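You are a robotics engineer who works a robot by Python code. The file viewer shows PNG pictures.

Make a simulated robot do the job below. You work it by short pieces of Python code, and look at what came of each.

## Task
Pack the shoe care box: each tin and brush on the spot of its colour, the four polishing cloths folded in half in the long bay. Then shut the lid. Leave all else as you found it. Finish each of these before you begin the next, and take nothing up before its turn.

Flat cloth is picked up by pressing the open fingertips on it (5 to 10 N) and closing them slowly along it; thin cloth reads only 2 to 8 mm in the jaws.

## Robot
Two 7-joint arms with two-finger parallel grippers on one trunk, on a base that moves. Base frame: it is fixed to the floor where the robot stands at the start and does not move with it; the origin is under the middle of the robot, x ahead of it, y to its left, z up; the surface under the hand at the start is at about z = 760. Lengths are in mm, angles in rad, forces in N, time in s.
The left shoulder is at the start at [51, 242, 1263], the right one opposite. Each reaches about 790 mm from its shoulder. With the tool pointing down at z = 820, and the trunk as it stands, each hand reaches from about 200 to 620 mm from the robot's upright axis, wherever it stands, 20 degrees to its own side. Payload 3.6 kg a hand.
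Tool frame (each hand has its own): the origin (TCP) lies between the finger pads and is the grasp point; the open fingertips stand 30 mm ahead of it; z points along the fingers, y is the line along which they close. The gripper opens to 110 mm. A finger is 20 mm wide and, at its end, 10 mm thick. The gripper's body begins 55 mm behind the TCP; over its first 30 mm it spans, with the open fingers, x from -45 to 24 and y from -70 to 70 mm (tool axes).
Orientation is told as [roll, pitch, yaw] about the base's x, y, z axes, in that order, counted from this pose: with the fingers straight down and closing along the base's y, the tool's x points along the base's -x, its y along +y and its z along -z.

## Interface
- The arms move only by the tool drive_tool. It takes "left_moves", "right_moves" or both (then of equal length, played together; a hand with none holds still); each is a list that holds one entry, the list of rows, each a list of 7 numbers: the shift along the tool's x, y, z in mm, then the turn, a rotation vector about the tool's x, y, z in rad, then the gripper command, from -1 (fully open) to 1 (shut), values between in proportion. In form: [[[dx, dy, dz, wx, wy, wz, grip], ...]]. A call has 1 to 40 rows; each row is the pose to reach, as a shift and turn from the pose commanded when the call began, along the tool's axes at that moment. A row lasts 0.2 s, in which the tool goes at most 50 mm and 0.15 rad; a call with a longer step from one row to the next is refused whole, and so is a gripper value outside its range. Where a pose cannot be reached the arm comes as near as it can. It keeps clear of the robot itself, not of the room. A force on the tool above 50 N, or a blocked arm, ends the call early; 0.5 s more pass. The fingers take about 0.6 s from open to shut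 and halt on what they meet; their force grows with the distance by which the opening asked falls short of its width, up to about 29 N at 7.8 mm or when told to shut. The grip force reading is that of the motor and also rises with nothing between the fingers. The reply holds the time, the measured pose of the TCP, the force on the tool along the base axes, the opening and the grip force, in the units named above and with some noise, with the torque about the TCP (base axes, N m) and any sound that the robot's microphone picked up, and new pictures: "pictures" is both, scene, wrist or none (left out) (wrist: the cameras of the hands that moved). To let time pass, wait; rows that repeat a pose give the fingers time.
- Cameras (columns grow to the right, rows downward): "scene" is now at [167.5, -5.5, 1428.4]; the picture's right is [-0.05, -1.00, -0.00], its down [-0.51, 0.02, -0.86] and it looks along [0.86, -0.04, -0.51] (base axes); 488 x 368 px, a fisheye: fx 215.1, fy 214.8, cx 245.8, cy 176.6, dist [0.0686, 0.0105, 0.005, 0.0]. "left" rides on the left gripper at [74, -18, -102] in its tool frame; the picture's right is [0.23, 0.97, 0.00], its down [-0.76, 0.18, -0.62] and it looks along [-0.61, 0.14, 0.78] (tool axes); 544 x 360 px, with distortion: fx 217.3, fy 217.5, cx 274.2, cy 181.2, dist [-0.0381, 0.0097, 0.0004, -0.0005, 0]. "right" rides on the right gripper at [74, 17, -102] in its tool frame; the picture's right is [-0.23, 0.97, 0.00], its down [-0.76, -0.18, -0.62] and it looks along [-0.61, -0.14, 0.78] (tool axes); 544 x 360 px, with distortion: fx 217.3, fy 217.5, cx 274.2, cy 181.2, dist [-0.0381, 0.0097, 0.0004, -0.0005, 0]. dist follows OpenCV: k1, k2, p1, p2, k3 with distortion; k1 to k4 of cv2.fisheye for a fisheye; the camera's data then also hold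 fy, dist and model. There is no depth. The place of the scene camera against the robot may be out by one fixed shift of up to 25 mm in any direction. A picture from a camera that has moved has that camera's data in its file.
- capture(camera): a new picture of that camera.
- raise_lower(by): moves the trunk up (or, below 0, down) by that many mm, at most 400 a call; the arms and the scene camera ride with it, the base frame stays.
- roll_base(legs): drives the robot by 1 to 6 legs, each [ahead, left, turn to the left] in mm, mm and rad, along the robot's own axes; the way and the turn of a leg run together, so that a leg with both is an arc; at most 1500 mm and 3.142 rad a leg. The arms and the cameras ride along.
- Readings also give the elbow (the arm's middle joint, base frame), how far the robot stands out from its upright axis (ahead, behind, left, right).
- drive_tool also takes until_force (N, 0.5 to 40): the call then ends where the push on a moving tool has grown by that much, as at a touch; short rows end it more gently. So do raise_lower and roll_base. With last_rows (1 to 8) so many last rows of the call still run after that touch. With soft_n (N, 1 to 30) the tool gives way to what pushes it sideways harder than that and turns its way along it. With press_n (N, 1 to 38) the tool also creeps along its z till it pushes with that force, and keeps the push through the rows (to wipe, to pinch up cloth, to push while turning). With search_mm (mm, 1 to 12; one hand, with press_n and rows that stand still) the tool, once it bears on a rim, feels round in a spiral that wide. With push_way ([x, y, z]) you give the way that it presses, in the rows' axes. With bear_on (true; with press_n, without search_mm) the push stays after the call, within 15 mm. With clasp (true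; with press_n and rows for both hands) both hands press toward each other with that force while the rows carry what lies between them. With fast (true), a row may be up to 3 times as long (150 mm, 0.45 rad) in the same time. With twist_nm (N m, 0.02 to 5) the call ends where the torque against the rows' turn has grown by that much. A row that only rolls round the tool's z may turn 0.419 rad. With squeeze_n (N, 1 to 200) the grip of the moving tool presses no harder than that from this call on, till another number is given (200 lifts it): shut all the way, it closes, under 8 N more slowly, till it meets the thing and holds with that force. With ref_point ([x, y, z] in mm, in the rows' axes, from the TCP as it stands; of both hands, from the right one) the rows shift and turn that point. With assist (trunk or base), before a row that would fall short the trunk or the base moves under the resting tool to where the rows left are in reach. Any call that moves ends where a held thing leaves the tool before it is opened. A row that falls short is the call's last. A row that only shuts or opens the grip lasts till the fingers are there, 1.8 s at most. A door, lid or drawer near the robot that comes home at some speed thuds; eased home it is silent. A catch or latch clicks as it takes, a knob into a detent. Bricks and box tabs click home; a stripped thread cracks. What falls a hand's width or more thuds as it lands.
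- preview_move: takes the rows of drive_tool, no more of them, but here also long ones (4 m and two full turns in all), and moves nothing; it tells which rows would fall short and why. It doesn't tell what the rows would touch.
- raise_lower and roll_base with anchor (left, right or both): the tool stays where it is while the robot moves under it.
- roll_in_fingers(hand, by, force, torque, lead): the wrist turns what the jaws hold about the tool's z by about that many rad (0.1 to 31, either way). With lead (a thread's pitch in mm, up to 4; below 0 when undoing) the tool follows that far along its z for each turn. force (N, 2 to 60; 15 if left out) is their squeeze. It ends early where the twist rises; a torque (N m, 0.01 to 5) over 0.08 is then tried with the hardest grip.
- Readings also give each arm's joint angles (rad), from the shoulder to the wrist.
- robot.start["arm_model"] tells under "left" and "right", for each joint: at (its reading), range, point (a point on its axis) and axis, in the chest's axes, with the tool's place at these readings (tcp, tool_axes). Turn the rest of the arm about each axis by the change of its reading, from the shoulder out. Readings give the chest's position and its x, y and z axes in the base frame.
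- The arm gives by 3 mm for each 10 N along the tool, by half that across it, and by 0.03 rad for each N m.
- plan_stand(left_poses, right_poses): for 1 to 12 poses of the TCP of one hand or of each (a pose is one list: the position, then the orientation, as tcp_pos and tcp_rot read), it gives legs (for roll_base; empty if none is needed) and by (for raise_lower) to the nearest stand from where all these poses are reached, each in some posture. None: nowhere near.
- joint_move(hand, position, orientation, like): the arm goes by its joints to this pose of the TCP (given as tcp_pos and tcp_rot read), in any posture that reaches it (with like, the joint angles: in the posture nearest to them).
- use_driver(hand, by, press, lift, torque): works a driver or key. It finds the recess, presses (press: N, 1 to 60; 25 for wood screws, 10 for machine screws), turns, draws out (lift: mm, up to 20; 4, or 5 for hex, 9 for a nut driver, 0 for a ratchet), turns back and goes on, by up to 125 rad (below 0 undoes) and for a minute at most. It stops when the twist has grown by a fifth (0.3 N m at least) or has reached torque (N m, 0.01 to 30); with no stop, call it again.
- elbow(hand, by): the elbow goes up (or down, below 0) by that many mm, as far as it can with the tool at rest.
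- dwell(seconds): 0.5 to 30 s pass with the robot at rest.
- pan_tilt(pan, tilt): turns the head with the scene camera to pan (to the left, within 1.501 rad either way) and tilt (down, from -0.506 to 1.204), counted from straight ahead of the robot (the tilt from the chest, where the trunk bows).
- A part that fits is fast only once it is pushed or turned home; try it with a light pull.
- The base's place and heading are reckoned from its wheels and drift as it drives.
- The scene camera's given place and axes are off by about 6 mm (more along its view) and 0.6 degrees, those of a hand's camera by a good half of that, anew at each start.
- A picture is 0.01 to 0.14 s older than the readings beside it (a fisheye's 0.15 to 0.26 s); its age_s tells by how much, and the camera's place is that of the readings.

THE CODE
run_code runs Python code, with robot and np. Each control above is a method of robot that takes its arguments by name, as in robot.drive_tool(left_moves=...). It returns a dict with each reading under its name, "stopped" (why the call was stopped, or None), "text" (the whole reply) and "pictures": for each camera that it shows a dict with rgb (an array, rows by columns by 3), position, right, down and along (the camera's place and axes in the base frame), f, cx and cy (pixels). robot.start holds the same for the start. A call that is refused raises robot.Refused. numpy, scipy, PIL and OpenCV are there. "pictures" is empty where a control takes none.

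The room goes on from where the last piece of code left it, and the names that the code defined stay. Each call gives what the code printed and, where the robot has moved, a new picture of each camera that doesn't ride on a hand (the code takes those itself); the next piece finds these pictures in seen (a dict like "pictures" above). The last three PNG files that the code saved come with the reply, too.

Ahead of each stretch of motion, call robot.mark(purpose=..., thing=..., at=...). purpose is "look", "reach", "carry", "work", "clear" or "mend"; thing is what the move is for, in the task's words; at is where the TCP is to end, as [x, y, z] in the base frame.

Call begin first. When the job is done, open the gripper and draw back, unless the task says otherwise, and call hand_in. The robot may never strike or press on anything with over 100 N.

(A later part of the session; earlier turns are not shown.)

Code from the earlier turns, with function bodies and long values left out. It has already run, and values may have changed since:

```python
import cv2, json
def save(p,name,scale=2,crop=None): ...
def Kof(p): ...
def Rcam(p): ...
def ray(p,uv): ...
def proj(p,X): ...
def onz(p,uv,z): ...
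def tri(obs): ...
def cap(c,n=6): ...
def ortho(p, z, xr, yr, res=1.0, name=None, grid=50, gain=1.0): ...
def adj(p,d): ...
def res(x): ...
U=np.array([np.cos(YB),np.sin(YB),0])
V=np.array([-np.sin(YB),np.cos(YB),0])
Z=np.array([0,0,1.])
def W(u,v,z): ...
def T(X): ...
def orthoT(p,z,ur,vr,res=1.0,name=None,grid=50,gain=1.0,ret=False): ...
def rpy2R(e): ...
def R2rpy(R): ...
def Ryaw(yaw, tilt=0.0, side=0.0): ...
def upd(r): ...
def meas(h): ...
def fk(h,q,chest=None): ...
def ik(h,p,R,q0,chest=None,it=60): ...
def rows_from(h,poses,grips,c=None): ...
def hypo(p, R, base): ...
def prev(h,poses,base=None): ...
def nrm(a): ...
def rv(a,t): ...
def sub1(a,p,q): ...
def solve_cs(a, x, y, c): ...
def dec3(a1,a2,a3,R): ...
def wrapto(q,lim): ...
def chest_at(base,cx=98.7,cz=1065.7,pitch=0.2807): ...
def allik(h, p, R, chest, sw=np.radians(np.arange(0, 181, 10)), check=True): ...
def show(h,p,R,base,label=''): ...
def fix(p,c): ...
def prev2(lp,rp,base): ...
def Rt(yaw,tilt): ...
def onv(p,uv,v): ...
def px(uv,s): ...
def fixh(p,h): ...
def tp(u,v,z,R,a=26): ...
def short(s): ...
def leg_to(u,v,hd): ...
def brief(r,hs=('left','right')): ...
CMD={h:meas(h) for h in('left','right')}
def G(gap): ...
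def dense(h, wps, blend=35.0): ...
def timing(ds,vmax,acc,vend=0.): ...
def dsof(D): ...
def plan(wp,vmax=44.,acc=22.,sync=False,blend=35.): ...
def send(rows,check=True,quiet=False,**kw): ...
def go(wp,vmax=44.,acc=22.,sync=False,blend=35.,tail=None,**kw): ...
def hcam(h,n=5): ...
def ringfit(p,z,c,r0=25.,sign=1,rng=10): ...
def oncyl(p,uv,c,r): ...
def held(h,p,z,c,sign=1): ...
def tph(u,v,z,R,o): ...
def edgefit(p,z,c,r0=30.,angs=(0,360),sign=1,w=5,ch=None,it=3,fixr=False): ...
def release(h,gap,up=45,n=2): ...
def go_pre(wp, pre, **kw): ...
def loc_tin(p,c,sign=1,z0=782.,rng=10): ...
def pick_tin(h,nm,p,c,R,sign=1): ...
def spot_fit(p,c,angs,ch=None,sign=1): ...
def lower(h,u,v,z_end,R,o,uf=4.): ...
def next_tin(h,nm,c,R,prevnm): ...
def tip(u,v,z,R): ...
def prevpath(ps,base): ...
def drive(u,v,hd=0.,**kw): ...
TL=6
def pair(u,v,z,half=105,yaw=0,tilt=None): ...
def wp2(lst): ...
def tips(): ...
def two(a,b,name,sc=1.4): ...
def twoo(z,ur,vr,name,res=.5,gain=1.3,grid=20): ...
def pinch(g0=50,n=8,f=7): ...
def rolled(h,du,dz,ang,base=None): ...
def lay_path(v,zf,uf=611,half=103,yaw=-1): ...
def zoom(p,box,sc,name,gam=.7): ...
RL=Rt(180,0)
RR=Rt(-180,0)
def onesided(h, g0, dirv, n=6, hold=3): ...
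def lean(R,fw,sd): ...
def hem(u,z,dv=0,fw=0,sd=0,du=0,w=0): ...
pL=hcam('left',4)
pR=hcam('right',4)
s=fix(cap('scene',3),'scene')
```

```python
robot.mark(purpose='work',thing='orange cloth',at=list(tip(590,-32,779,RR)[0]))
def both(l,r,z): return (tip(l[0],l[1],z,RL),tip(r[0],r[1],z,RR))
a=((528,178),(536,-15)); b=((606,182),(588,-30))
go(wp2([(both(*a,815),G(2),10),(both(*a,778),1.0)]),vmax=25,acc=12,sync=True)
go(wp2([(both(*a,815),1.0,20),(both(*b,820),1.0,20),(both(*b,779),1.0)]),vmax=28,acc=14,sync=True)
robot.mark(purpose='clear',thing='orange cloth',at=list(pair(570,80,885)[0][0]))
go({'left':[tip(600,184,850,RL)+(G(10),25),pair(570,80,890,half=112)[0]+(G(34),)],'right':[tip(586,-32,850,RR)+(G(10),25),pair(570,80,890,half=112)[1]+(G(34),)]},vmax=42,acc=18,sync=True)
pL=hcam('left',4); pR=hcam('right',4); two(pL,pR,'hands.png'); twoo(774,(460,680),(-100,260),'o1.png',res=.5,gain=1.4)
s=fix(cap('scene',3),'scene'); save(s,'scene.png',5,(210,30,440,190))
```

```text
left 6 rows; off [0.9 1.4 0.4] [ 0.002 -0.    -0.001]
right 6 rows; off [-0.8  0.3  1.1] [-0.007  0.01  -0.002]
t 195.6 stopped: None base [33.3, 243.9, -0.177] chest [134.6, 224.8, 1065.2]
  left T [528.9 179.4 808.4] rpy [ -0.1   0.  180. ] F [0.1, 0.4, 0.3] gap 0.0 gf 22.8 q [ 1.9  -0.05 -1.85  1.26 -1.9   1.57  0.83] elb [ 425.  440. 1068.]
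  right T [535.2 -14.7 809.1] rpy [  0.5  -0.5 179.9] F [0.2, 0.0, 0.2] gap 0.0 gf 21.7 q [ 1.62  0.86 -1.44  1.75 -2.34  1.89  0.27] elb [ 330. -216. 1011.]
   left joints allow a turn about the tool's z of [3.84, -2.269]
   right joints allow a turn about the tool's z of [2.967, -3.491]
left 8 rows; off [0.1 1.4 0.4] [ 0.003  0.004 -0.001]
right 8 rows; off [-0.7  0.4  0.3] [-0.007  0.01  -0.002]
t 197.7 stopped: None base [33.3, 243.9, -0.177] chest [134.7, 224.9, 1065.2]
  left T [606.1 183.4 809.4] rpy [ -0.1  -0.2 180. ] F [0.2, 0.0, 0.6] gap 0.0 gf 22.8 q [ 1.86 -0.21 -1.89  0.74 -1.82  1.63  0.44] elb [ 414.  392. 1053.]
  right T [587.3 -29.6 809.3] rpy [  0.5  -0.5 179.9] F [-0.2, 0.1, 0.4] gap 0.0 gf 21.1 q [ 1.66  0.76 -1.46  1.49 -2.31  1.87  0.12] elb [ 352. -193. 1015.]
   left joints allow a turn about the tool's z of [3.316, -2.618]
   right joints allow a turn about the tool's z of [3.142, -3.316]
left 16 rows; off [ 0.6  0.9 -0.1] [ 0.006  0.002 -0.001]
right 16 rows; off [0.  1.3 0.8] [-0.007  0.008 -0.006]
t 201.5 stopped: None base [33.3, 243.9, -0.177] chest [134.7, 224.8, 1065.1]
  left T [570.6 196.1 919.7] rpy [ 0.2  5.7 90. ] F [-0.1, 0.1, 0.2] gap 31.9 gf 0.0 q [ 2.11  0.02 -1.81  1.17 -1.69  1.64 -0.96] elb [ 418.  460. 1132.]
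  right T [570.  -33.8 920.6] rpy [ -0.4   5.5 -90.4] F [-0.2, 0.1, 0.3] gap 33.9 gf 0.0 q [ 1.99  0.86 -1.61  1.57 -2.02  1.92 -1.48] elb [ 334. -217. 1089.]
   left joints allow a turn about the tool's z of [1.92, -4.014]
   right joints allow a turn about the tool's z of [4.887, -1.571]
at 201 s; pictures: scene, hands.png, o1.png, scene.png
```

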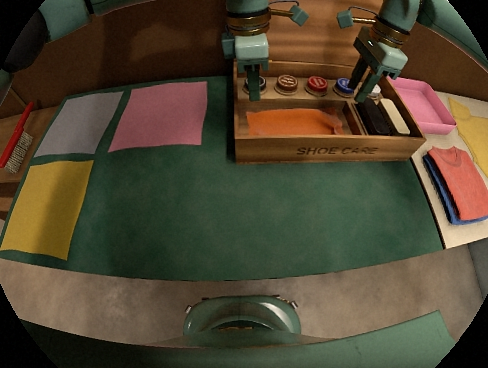

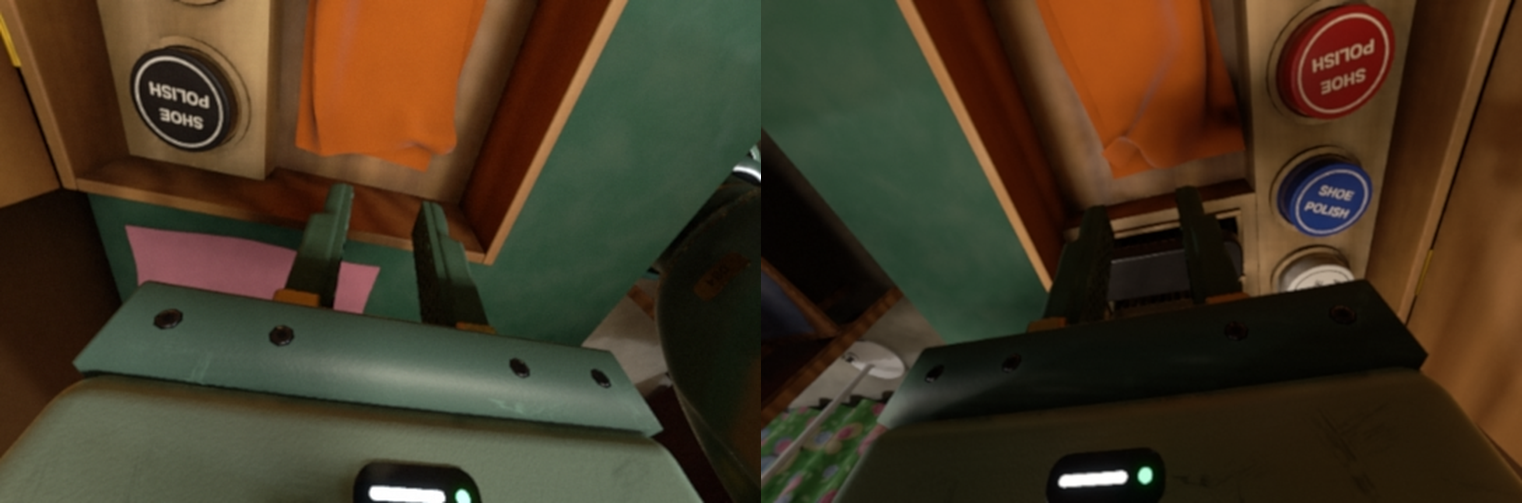

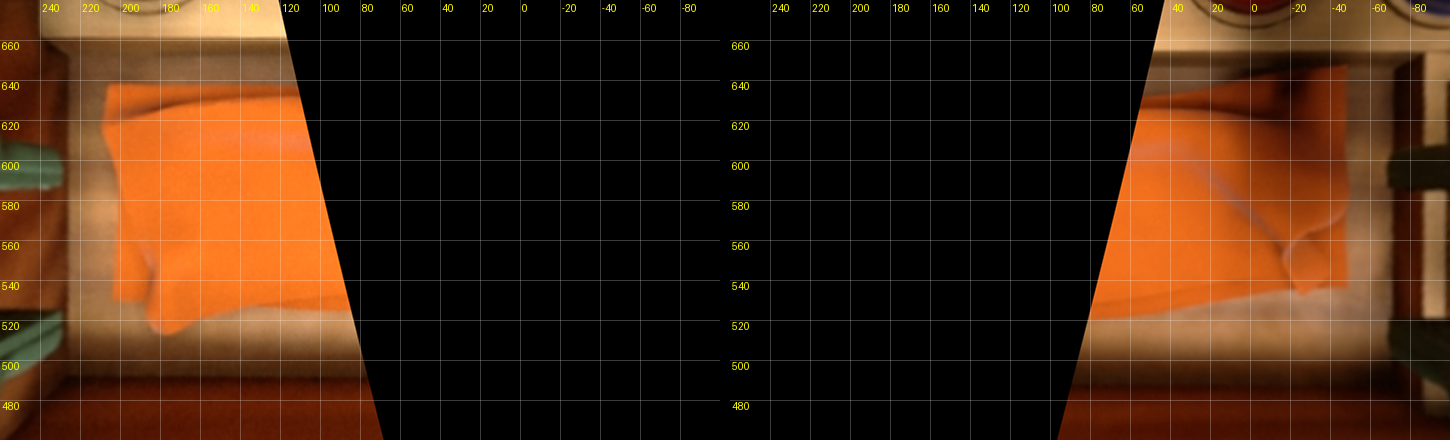

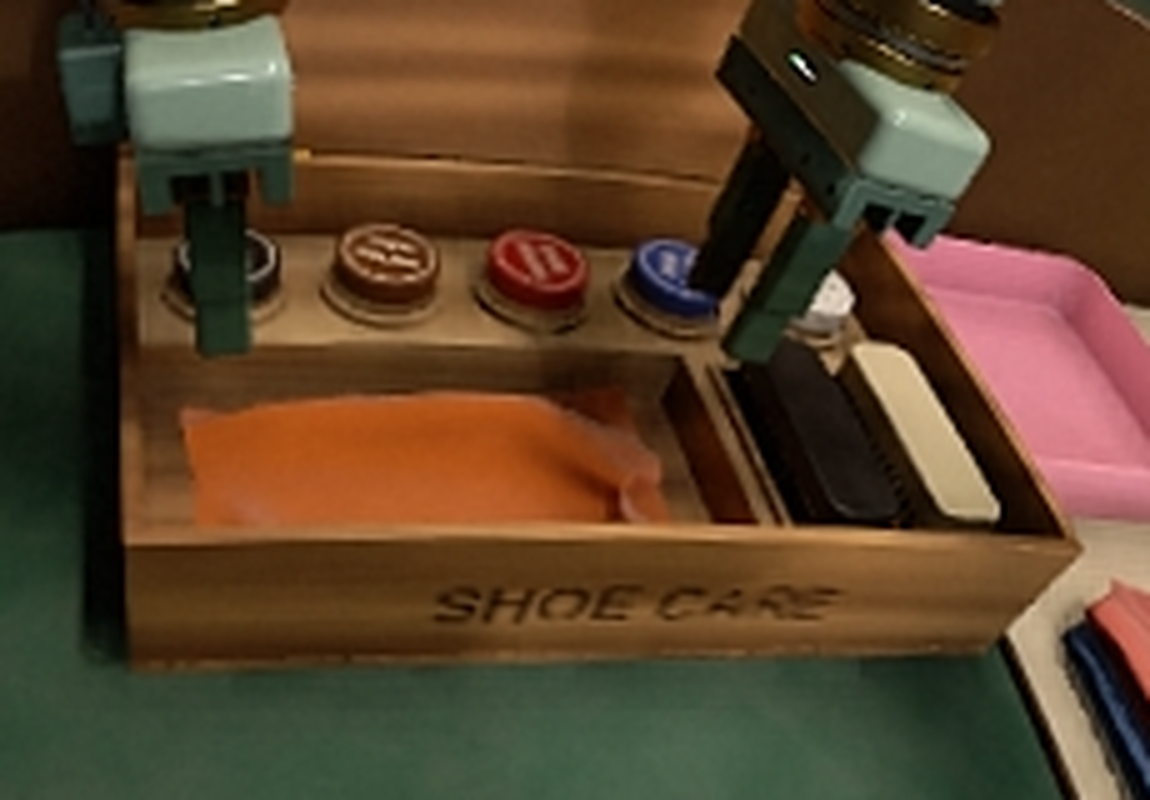

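```python
for base in [(-5,380,0),(5,370,0)]:
    ps=[pair(600,base[1]-50,880),pair(672,444,810),pair(672,444,758),pair(650,444,900)]
    print(base,prevpath(ps,base))
robot.mark(purpose='reach',thing='pink cloth',at=list(pair(672,444,763)[0][0]))
drive(0,380)
s=fix(cap('scene'),'scene'); orthoT(s,759,(500,850),(250,900),0.5,'o1.png',grid=20,gain=1.2)
```

```text
(-5, 380, 0) ok
(5, 370, 0) ok
t 203.3 stopped: None base [67.7, 374.1, -0.172] chest [165.6, 356.7, 1065.2]
  left T [579.5 334.3 919.8] rpy [ 0.2  5.7 90.5] F [0.2, -0.1, 0.4] gap 31.9 gf 0.0 q [ 2.11  0.01 -1.81  1.17 -1.69  1.64 -0.96] elb [ 426.  598. 1132.]
  right T [580.1 103.9 920.4] rpy [ -0.5   5.5 -90.1] F [-0.1, 0.0, 0.2] gap 33.9 gf 0.1 q [ 1.99  0.86 -1.61  1.57 -2.02  1.92 -1.48] elb [ 344.  -80. 1089.]
base T [  3.433 380.161   0.   ] -0.11459155902616315
at 203 s; pictures: scene, o1.png
```

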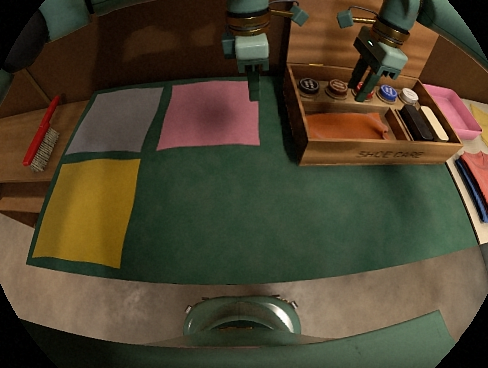

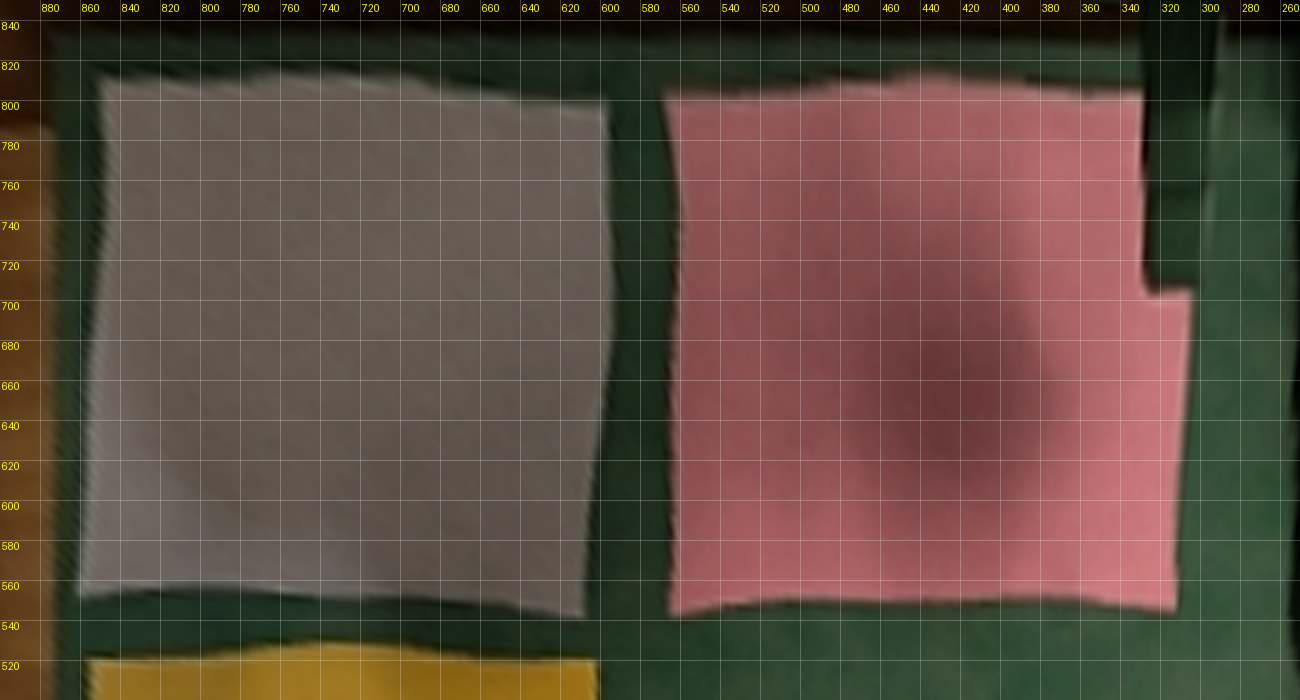

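```python
go(wp2([(pair(620,425,885,half=108),G(36),40),(pair(670,435,795),G(36))]),sync=True); print(tips())
pL=hcam('left'); pR=hcam('right'); twoo(760.5,(520,830),(270,610),'o1.png',gain=1.4)
def edges(p,z,v,urng,col):
    # the cloth's two edges along u at this v
    us=np.arange(urng[0],urng[1],.25); uv=proj(p,us[:,None]*U+v*V+z*Z).astype(np.float32)
    c=cv2.remap(p['rgb'].astype(np.float32),uv[:,:1].copy(),uv[:,1:].copy(),cv2.INTER_LINEAR)[:,0]
    f=c[:,0]/(c[:,1]+3); m=(f>col)&(c.sum(1)>15); return us[m][[0,-1]] if m.any() else None
print([(v,edges(pL,760.5,v,(530,820),.95)) for v in (555,540,525,500)])
print([(v,edges(pR,760.5,v,(530,820),.95)) for v in (315,330,345,360)])
```

```text
left 9 rows; off [ 0.7 -0.4 -0.1] [-0.     0.    -0.003]
right 9 rows; off [ 0.5 -0.3  0.3] [-0.004  0.001 -0.001]
t 206.2 stopped: None base [67.7, 373.9, -0.172] chest [165.7, 356.9, 1065.2]
  left T [670.7 542.7 824.7] rpy [ 0.   6.  89.8] F [0.0, 0.0, 0.2] gap 35.0 gf 0.1 q [ 1.93  0.35 -1.92  1.01 -1.69  1.52 -1.42] elb [ 424.  703. 1073.]
  right T [670.5 326.5 825.1] rpy [  0.    5.8 -90.1] F [-0.1, 0.0, 0.2] gap 33.9 gf 0.0 q [ 1.78  0.08 -1.61  0.8  -2.03  1.71 -1.39] elb [ 434.  140. 1038.]
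   left joints allow a turn about the tool's z of [1.571, -4.363]
   right joints allow a turn about the tool's z of [4.538, -1.571]
[array([670.6, 539.5, 794.9]), array([670.5, 329.6, 795.3])]
[(555, array([541.5, 797.5])), (540, array([544.25, 797.5 ])), (525, array([546.5 , 798.25])), (500, array([547.75, 801.  ]))]
[(315, array([542., 797.])), (330, array([543.5, 796.5])), (345, array([545., 796.])), (360, array([546.  , 796.75]))]
at 206 s; pictures: scene, o1.png
```

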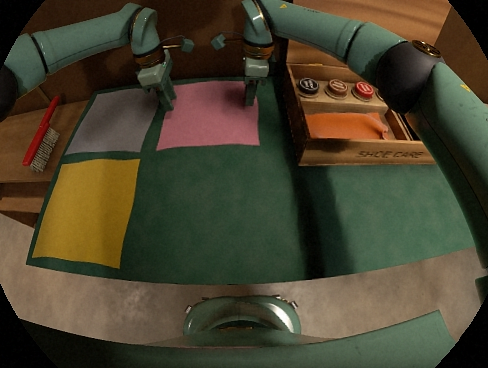

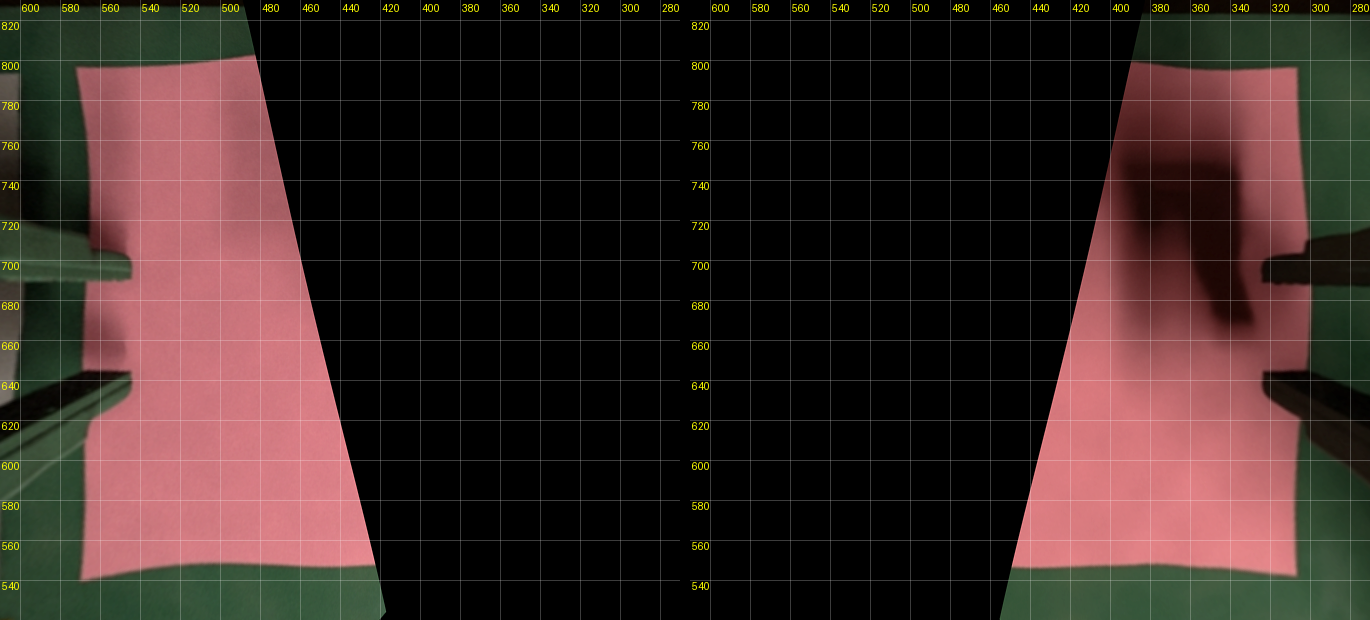

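```python
def pair_at(uL,vL,uR,vR,z,roll=0.,tilt=None):
    tilt=TL if tilt is None else tilt
    yaw=-np.degrees(np.arctan2(uL-uR,vL-vR)); ax=nrm(W(uL-uR,vL-vR,0)); Q=rv(ax,np.radians(roll))
    return tip(uL,vL,z,Q@Rt(90+yaw,-tilt)),tip(uR,vR,z,Q@Rt(-90+yaw,-tilt))
def pinch2(g0=34,f=8):
    rows={}
    for h in('left','right'):
        y=CMD[h][1][:,1].copy(); y[2]=0; y=nrm(y); y=-y if y@U>0 else y
        rows[h]=onesided(h,g0,y*1.08,n=7,hold=4)
    return send(rows,press_n=f)
go(wp2([(pair_at(668,541.5,667.5,328.5,766,roll=.7),G(34))]),sync=True,vmax=20,acc=14)
robot.mark(purpose='work',thing='pink cloth',at=list(pair(652,435,763)[0][0]))
r=pinch2(); tp_=tips(); print(tp_)
pL=hcam('left',3); pR=hcam('right',3); two(pL,pR,'hands.png'); twoo(760.5,(520,830),(270,610),'o1.png',gain=1.4)
eL=edges(pL,760.5,520,(530,820),.95); eR=edges(pR,760.5,350,(530,820),.95); print(eL,eL-tp_[0][0],eR,eR-tp_[1][0])
```

```text
left 3 rows; off [ 0.3 -0.8  0.6] [ 0.001 -0.004  0.003]
right 3 rows; off [ 0.6 -0.4  1.5] [-0.004 -0.001  0.001]
t 207.2 stopped: None base [67.7, 373.9, -0.172] chest [165.3, 357.0, 1065.4]
  left T [668.6 543.9 796.4] rpy [ 0.5  5.9 90.1] F [0.8, 0.6, 2.2] gap 35.0 gf 0.0 q [ 1.87  0.34 -1.92  0.98 -1.69  1.48 -1.42] elb [ 425.  700. 1057.]
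  right T [668.5 325.  797.3] rpy [ -0.6   5.8 -90.1] F [-0.1, 0.0, 0.3] gap 33.9 gf 0.0 q [ 1.74  0.08 -1.61  0.77 -2.03  1.67 -1.38] elb [ 433.  143. 1023.]
   left joints allow a turn about the tool's z of [1.571, -4.538]
   right joints allow a turn about the tool's z of [4.538, -1.571]
left 14 rows; off [ 2.5 -1.1  0.2] [-0.001 -0.012 -0.002]
right 14 rows; off [ 2.4 -0.1 -0.4] [ 0.003 -0.015 -0.001]
t 210.5 stopped: None base [67.7, 373.9, -0.172] chest [165.1, 356.9, 1065.4]
  left T [653.9 543.6 796. ] rpy [ 0.   6.  89.7] F [5.3, -1.2, 9.6] gap 2.2 gf 29.3 q [ 1.89  0.4  -1.92  1.11 -1.72  1.45 -1.34] elb [ 420.  717. 1061.]
  right T [653.3 325.3 795.4] rpy [  0.1   6.3 -90.2] F [6.0, -0.7, 8.9] gap 2.2 gf 29.1 q [ 1.73  0.15 -1.61  0.94 -2.05  1.64 -1.28] elb [ 432.  121. 1020.]
   left_mean force [5.21, -1.48, 7.51]
   right_mean force [5.38, -0.8, 7.98]
   left joints allow a turn about the tool's z of [1.571, -4.363]
   right joints allow a turn about the tool's z of [4.538, -1.745]
[array([653.9, 540.4, 766.2]), array([653.4, 328.6, 765.6])]
[547.   768.75] [-106.9   114.85] [547.25 768.25] [-106.15  114.85]
at 211 s; pictures: scene, hands.png, o1.png
```

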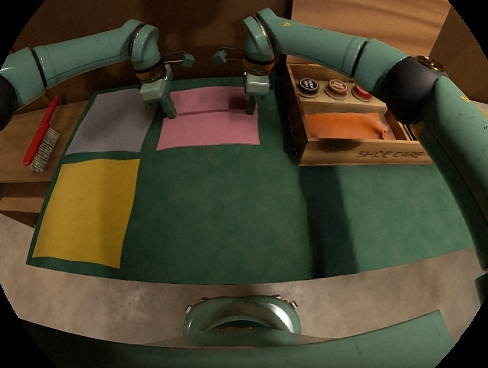

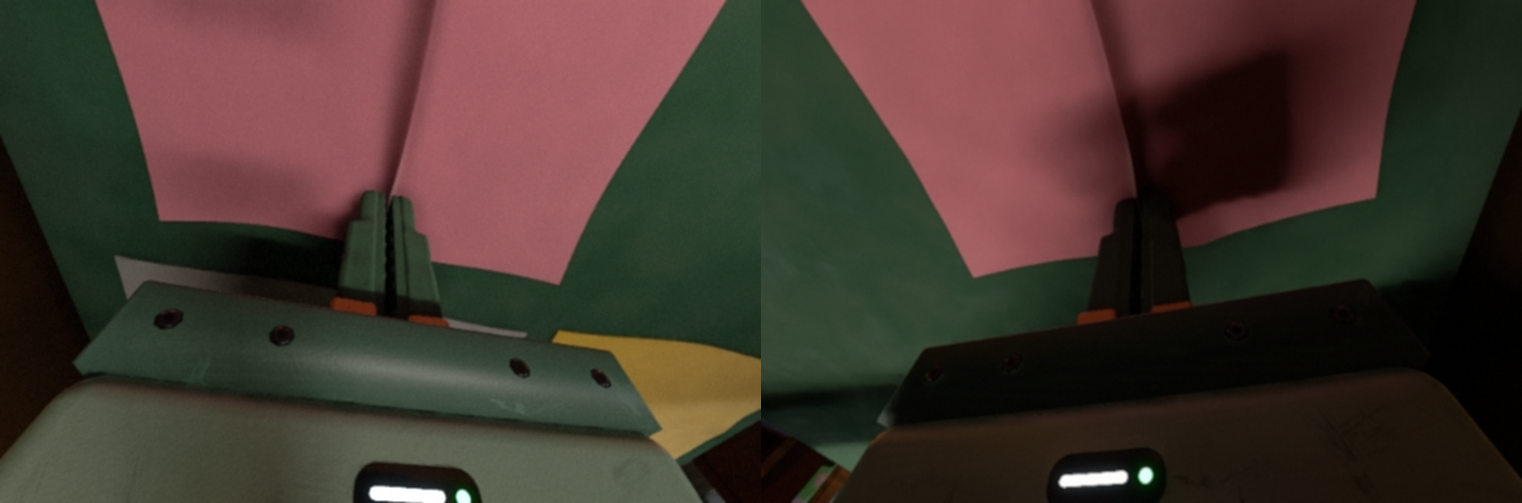

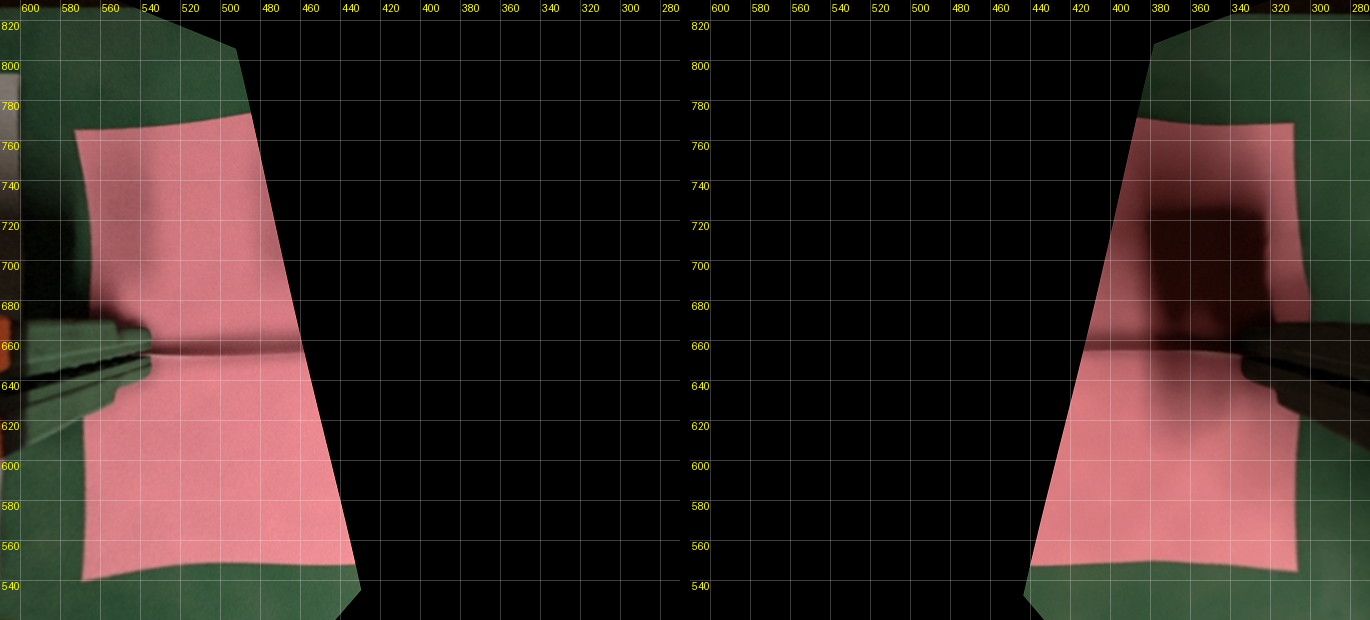

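```python
def sync_cmd():
    for h in CMD: CMD[h]=meas(h)
hf=np.linalg.norm(tp_[0][:2]-tp_[1][:2])/2; print(hf)
robot.mark(purpose='carry',thing='pink cloth',at=list(pair(612,80,803)[0][0]))
go(wp2([(pair(654,434.5,890,half=hf-.3),1.0,45),(pair(450,400,900,half=hf-.6),1.0,70),(pair(440,213,895,half=hf-.6),1.0)]),sync=True,vmax=36,acc=12); sync_cmd(); print(tips())
drive(-3,247)
pL=hcam('left',3); pR=hcam('right',3); twoo(848,(400,680),(-130,280),'o1.png',res=.6,gain=1.6)
s=fix(cap('scene',3),'scene'); save(s,'scene.png',4,(190,20,440,210)); print(tips())
```

```text
105.90029508929612
left 17 rows; off [-0.  -0.2 -1.5] [-0.     0.011  0.002]
right 17 rows; off [-0.6  1.2  0.1] [-0.003  0.012 -0.003]
t 214.4 stopped: None base [67.7, 373.9, -0.172] chest [165.5, 356.7, 1065.3]
  left T [440.  321.3 923.3] rpy [ 0.6  6.1 90.2] F [-0.4, -2.0, 0.1] gap 2.2 gf 29.1 q [ 2.15  0.11 -1.71  1.76 -1.74  1.56 -0.43] elb [ 422.  629. 1149.]
  right T [439.4 105.8 924.9] rpy [ -0.6   5.7 -90.2] F [0.4, 2.1, -0.1] gap 2.2 gf 29.0 q [ 2.    1.18 -1.54  2.19 -2.    1.94 -1.18] elb [ 264. -140. 1082.]
   left joints allow a turn about the tool's z of [2.443, -4.014]
   right joints allow a turn about the tool's z of [4.712, -1.745]
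[array([439.7, 318.1, 893.5]), array([439.1, 108.8, 895.1])]
t 216.5 stopped: None base [37.5, 244.8, -0.172] chest [136.6, 224.6, 1065.4]
  left T [433.5 185.4 923.6] rpy [ 0.7  6.1 90.2] F [-0.1, -1.2, 0.1] gap 2.2 gf 28.9 q [ 2.15  0.11 -1.71  1.76 -1.74  1.56 -0.43] elb [ 416.  492. 1149.]
  right T [433.3 -29.5 924.8] rpy [ -0.6   5.7 -90.2] F [0.3, 1.3, -0.1] gap 2.2 gf 28.9 q [ 2.    1.18 -1.54  2.19 -2.    1.94 -1.18] elb [ 258. -275. 1082.]
base T [ -4.456 247.615   0.   ] -0.11459155902616315
[array([433.1, 182.2, 893.8]), array([433. , -26.5, 895. ])]
at 217 s; pictures: scene, o1.png, scene.png
```

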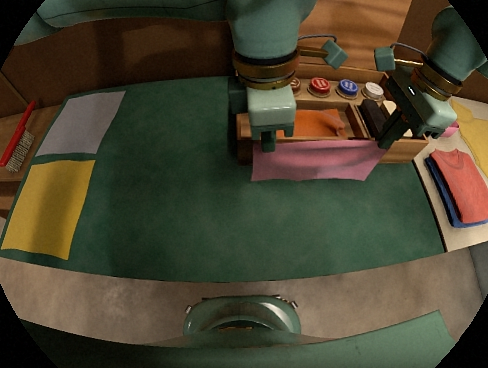

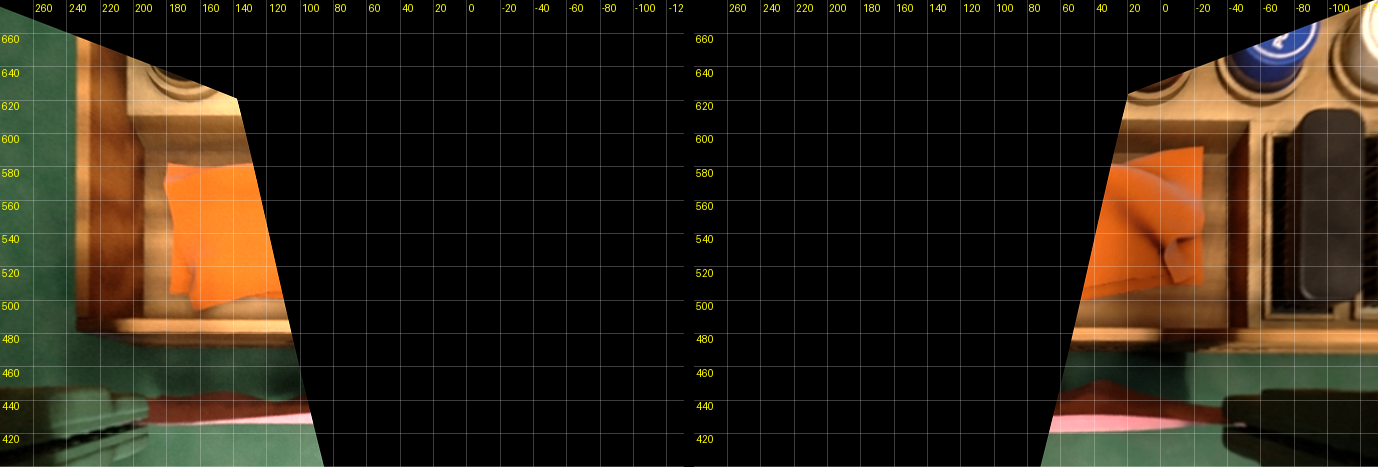

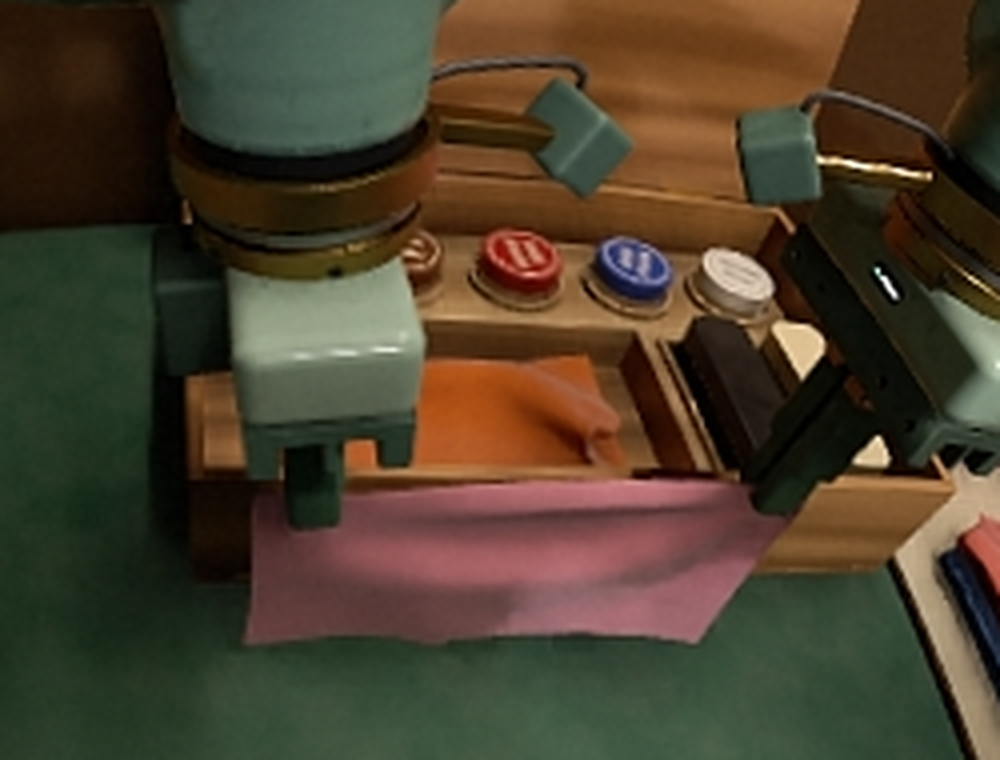

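```python
def lay_path(v,zf,uf=611,half=103,yaw=-1):
    return wp2([(pair(u,v,z,half=half,yaw=yaw),1.0,25) for u,z in [(470,888),(520,875),(565,853),(uf-14,zf+24),(uf,zf)]])
r=go(lay_path(76.5,800,609,103.2),sync=True,vmax=18,acc=10); print(tips())
pL=hcam('left',3); pR=hcam('right',3); two(pL,pR,'hands.png'); twoo(778,(460,680),(-100,260),'o1.png',res=.5,gain=1.4)
```

```text
left 14 rows; off [-0.1  0.1 -0. ] [ 0.001 -0.003  0.005]
right 14 rows; off [-0.6  0.  -0.7] [ 0.001  0.002 -0.003]
t 220.2 stopped: None base [37.6, 245.0, -0.172] chest [136.7, 224.5, 1065.5]
  left T [610.7 183.  829.8] rpy [-0.2  5.9 89.3] F [-0.1, 0.4, 0.3] gap 2.2 gf 29.4 q [ 1.91 -0.14 -1.88  0.84 -1.71  1.54 -1.1 ] elb [ 421.  416. 1068.]
  right T [606.6 -29.8 829.1] rpy [ -0.1   6.  -91.2] F [-0.5, 0.1, 0.4] gap 2.2 gf 29.2 q [ 1.79  0.78 -1.61  1.41 -2.04  1.71 -1.45] elb [ 357. -195. 1044.]
   left joints allow a turn about the tool's z of [1.745, -4.189]
   right joints allow a turn about the tool's z of [4.887, -1.571]
[array([610.8, 179.9, 800. ]), array([606.6, -26.7, 799.3])]
at 220 s; pictures: scene, hands.png, o1.png
```

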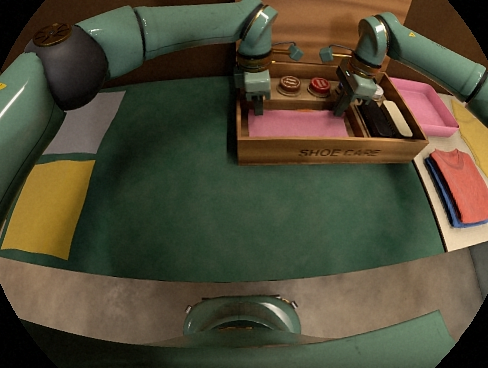

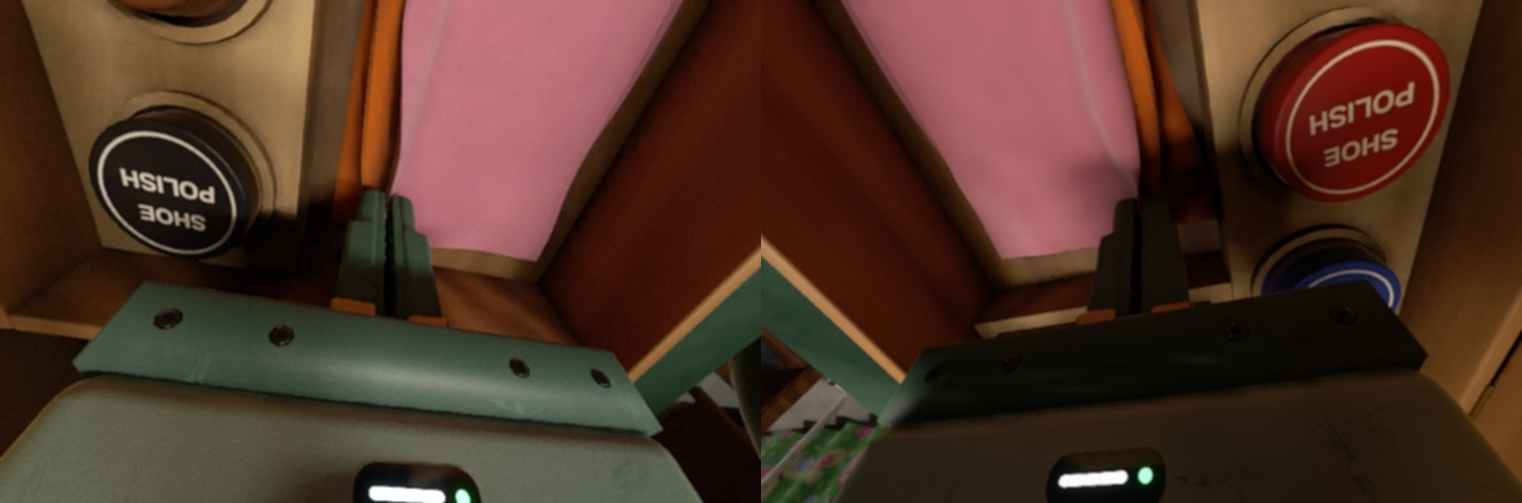

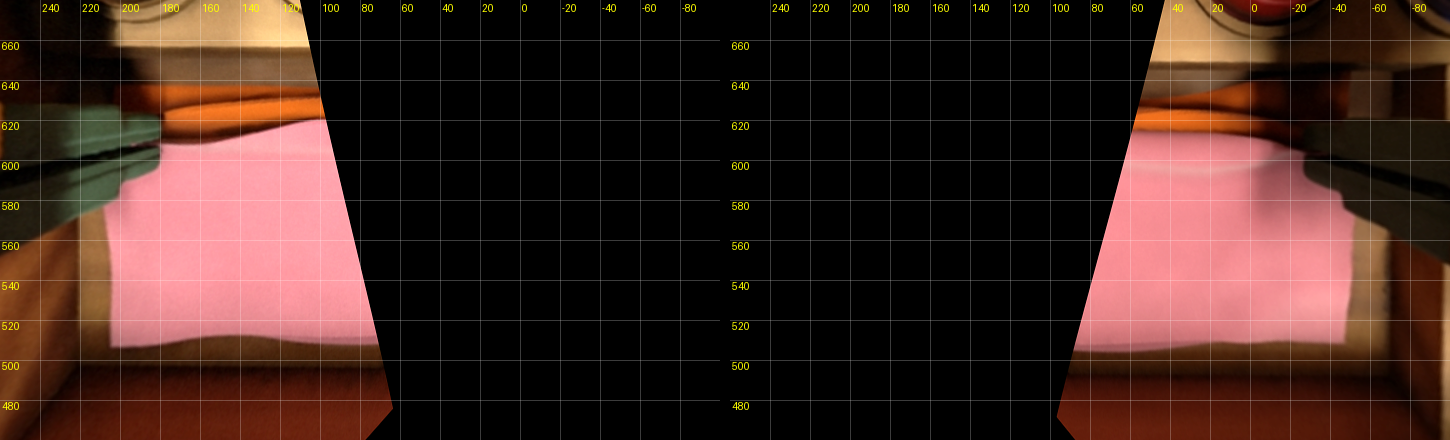

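```python
def let_go(v,zf,uf,half=103.2):
    return go_pre(wp2([(pair(uf+14,v,zf+8,half=half,yaw=-1),G(18),8),(pair(uf+16,v,850,half=half,yaw=-1),G(24),20),(pair(570,v+10,895,half=half+3,yaw=-1),G(34))]),{'left':[G(16),G(18)],'right':[G(16),G(18)]},sync=True,vmax=28,acc=12)
robot.mark(purpose='clear',thing='pink cloth',at=list(pair(570,86,895)[0][0]))
r=let_go(76.5,800,609); print(tips())
pL=hcam('left',4); pR=hcam('right',4); two(pL,pR,'hands.png'); twoo(780,(460,680),(-100,260),'o1.png',res=.5,gain=1.2)
s=fix(cap('scene',3),'scene'); save(s,'scene.png',5,(210,30,440,190))
```

```text
left 9 rows; off [0.3 0.3 0.3] [-0.002 -0.002  0.001]
right 9 rows; off [ 0.   0.1 -0.3] [-0.006 -0.002 -0.001]
t 222.9 stopped: None base [37.6, 245.0, -0.172] chest [136.8, 224.4, 1065.4]
  left T [572.2 196.1 925.1] rpy [-0.1  6.1 89. ] F [-0.1, 0.0, 0.2] gap 34.2 gf 0.0 q [ 2.12  0.01 -1.81  1.17 -1.67  1.64 -0.98] elb [ 418.  461. 1136.]
  right T [568.1 -22.7 924.5] rpy [  0.2   5.7 -91. ] F [0.0, 0.0, 0.1] gap 34.2 gf 0.1 q [ 1.99  0.87 -1.6   1.62 -2.02  1.91 -1.41] elb [ 337. -216. 1090.]
   left joints allow a turn about the tool's z of [1.92, -4.014]
   right joints allow a turn about the tool's z of [4.887, -1.571]
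[array([572.2, 193. , 895.3]), array([568.3, -19.7, 894.6])]
at 223 s; pictures: scene, hands.png, o1.png, scene.png
```

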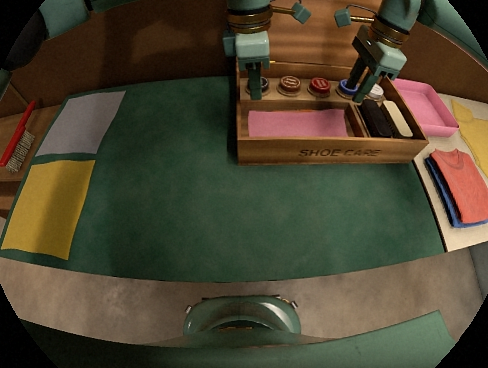

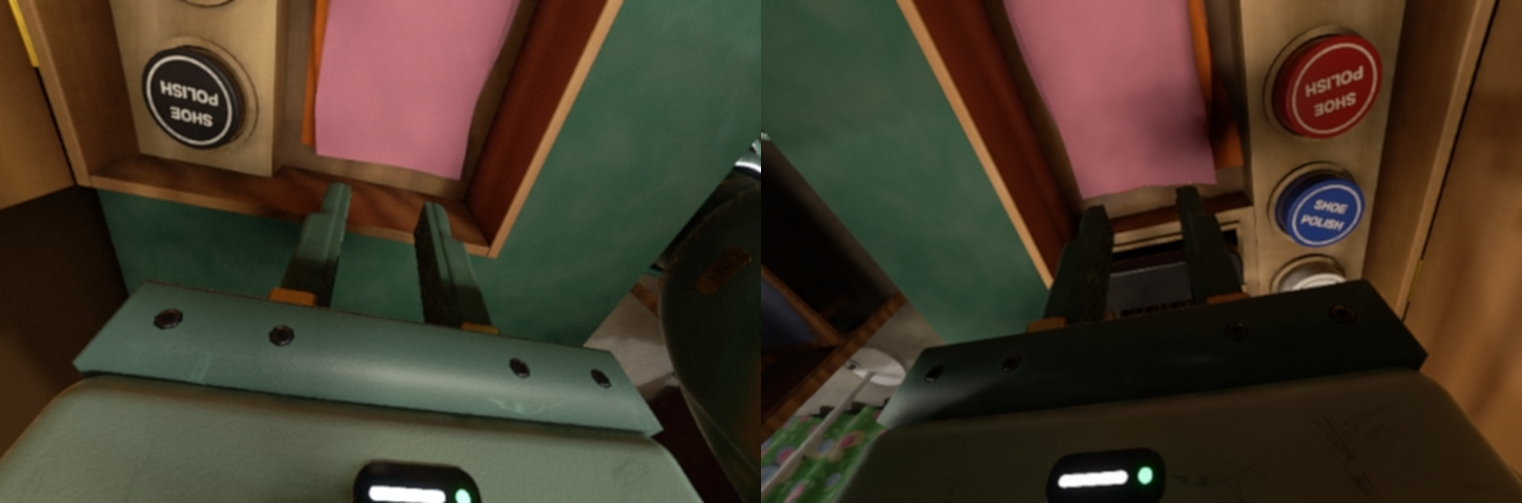

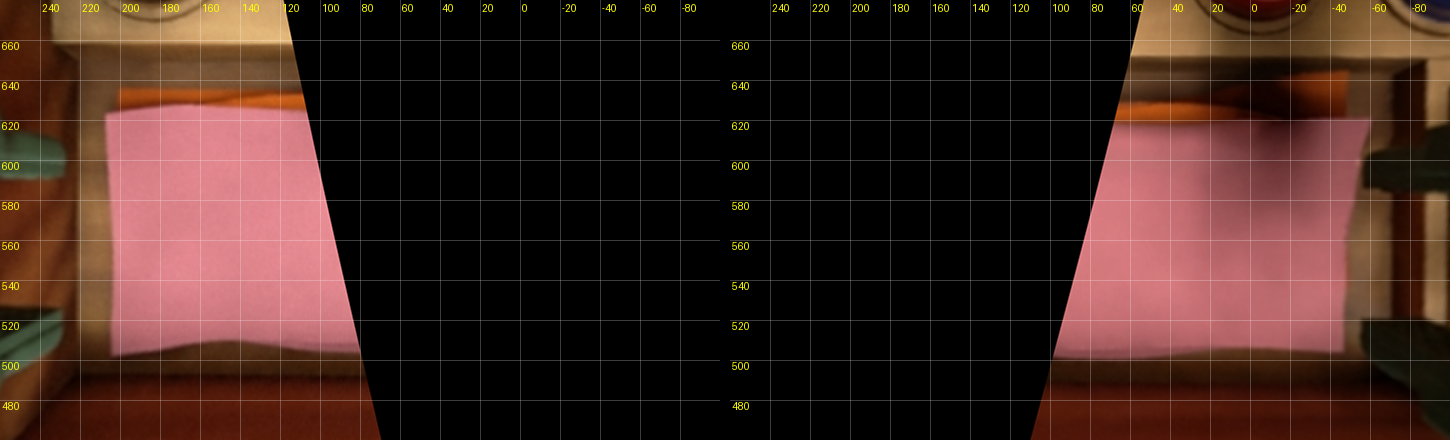

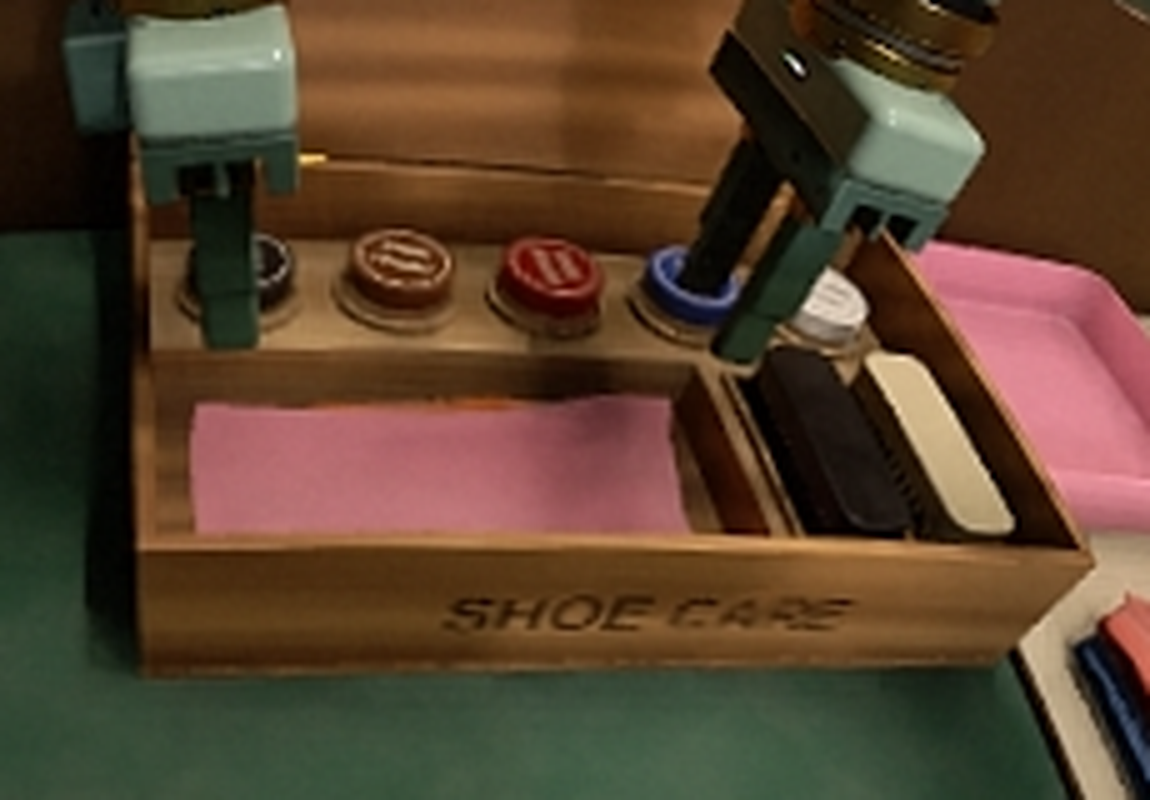

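```python
robot.mark(purpose='reach',thing='yellow cloth',at=list(pair(390,728,763)[0][0]))
drive(-3,545)
s=fix(cap('scene'),'scene'); orthoT(s,759,(220,850),(540,920),0.6,'o1.png',grid=20,gain=1.2)
```

```text
t 224.9 stopped: None base [93.6, 531.8, -0.176] chest [188.7, 516.5, 1065.2]
  left T [573.3 490.7 924.7] rpy [-0.1  6.1 88.8] F [-0.2, 0.0, 0.2] gap 34.2 gf 0.1 q [ 2.12  0.01 -1.81  1.17 -1.67  1.64 -0.98] elb [ 421.  758. 1135.]
  right T [568.4 271.9 924.6] rpy [  0.1   5.9 -91.4] F [-0.2, -0.3, 0.5] gap 34.2 gf 0.1 q [ 1.99  0.87 -1.6   1.62 -2.02  1.91 -1.41] elb [ 336.   80. 1090.]
base T [  2.28  539.969   0.   ] -0.34377467707849263
at 225 s; pictures: scene, o1.png
```

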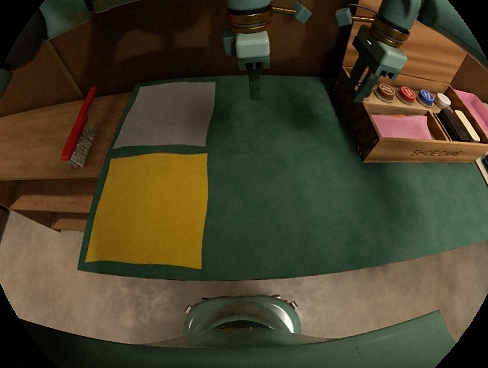

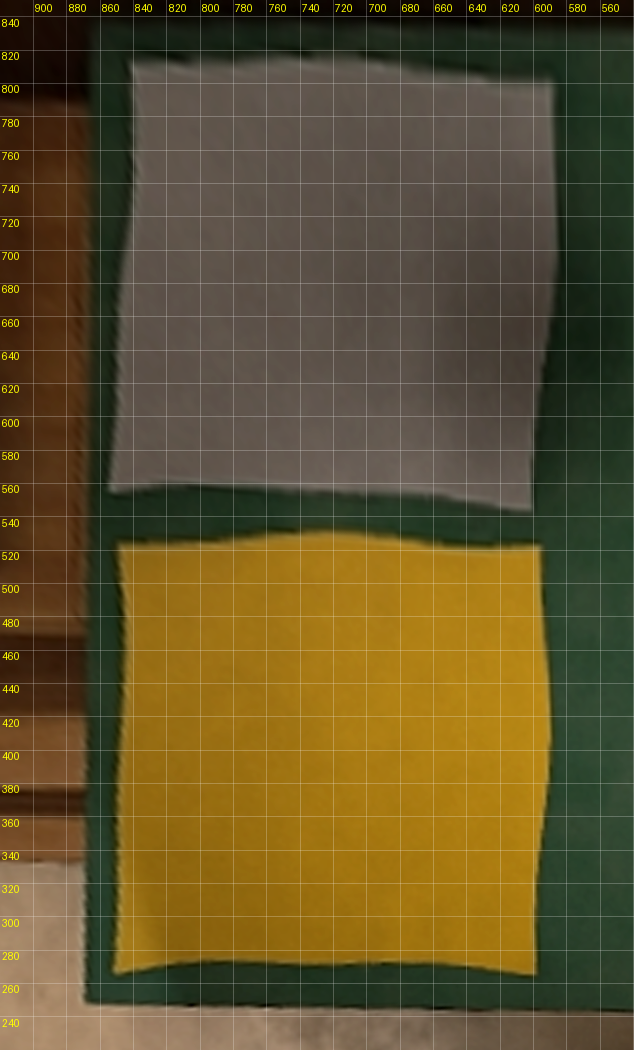

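```python
go(wp2([(pair(420,700,880,half=108),G(34),60),(pair(394,717.5,795),G(34))]),sync=True); print(tips())
pL=hcam('left'); pR=hcam('right'); twoo(760.5,(240,560),(560,900),'o1.png',gain=1.4)
print([(v,edges(pL,760.5,v,(250,538),.95)) for v in (838,822,805,790)])
print([(v,edges(pR,760.5,v,(250,536),.95)) for v in (600,613,630,645)])
```

```text
left 12 rows; off [-0.7  1.  -0.2] [-0.001  0.     0.004]
right 12 rows; off [-1.   0.8  0.6] [-0.004 -0.004  0.002]
t 227.7 stopped: None base [93.5, 531.4, -0.176] chest [188.2, 517.4, 1066.4]
  left T [393.3 826.7 824.6] rpy [ 0.   6.1 90.2] F [0.1, -0.2, 0.3] gap 34.2 gf 0.1 q [ 2.14  1.29 -2.08  2.35 -2.06  1.5  -0.96] elb [ 228. 1076. 1079.]
  right T [393.  610.2 825.4] rpy [  0.3   5.8 -89.8] F [-0.3, 0.0, 0.4] gap 34.2 gf 0.1 q [ 1.71  0.08 -1.6   1.87 -2.29  1.78 -0.34] elb [ 426.  303. 1018.]
   left joints allow a turn about the tool's z of [2.094, -4.014]
   right joints allow a turn about the tool's z of [3.665, -2.793]
[array([393.3, 823.5, 794.8]), array([393.2, 613.2, 795.6])]
[(838, array([250.  , 520.25])), (822, array([250. , 520.5])), (805, array([250.  , 521.25])), (790, array([250.  , 522.25]))]
[(600, array([268.75, 520.75])), (613, array([270. , 520.5])), (630, array([272.5, 520. ])), (645, array([273.5 , 520.75]))]
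at 228 s; pictures: scene, o1.png
```

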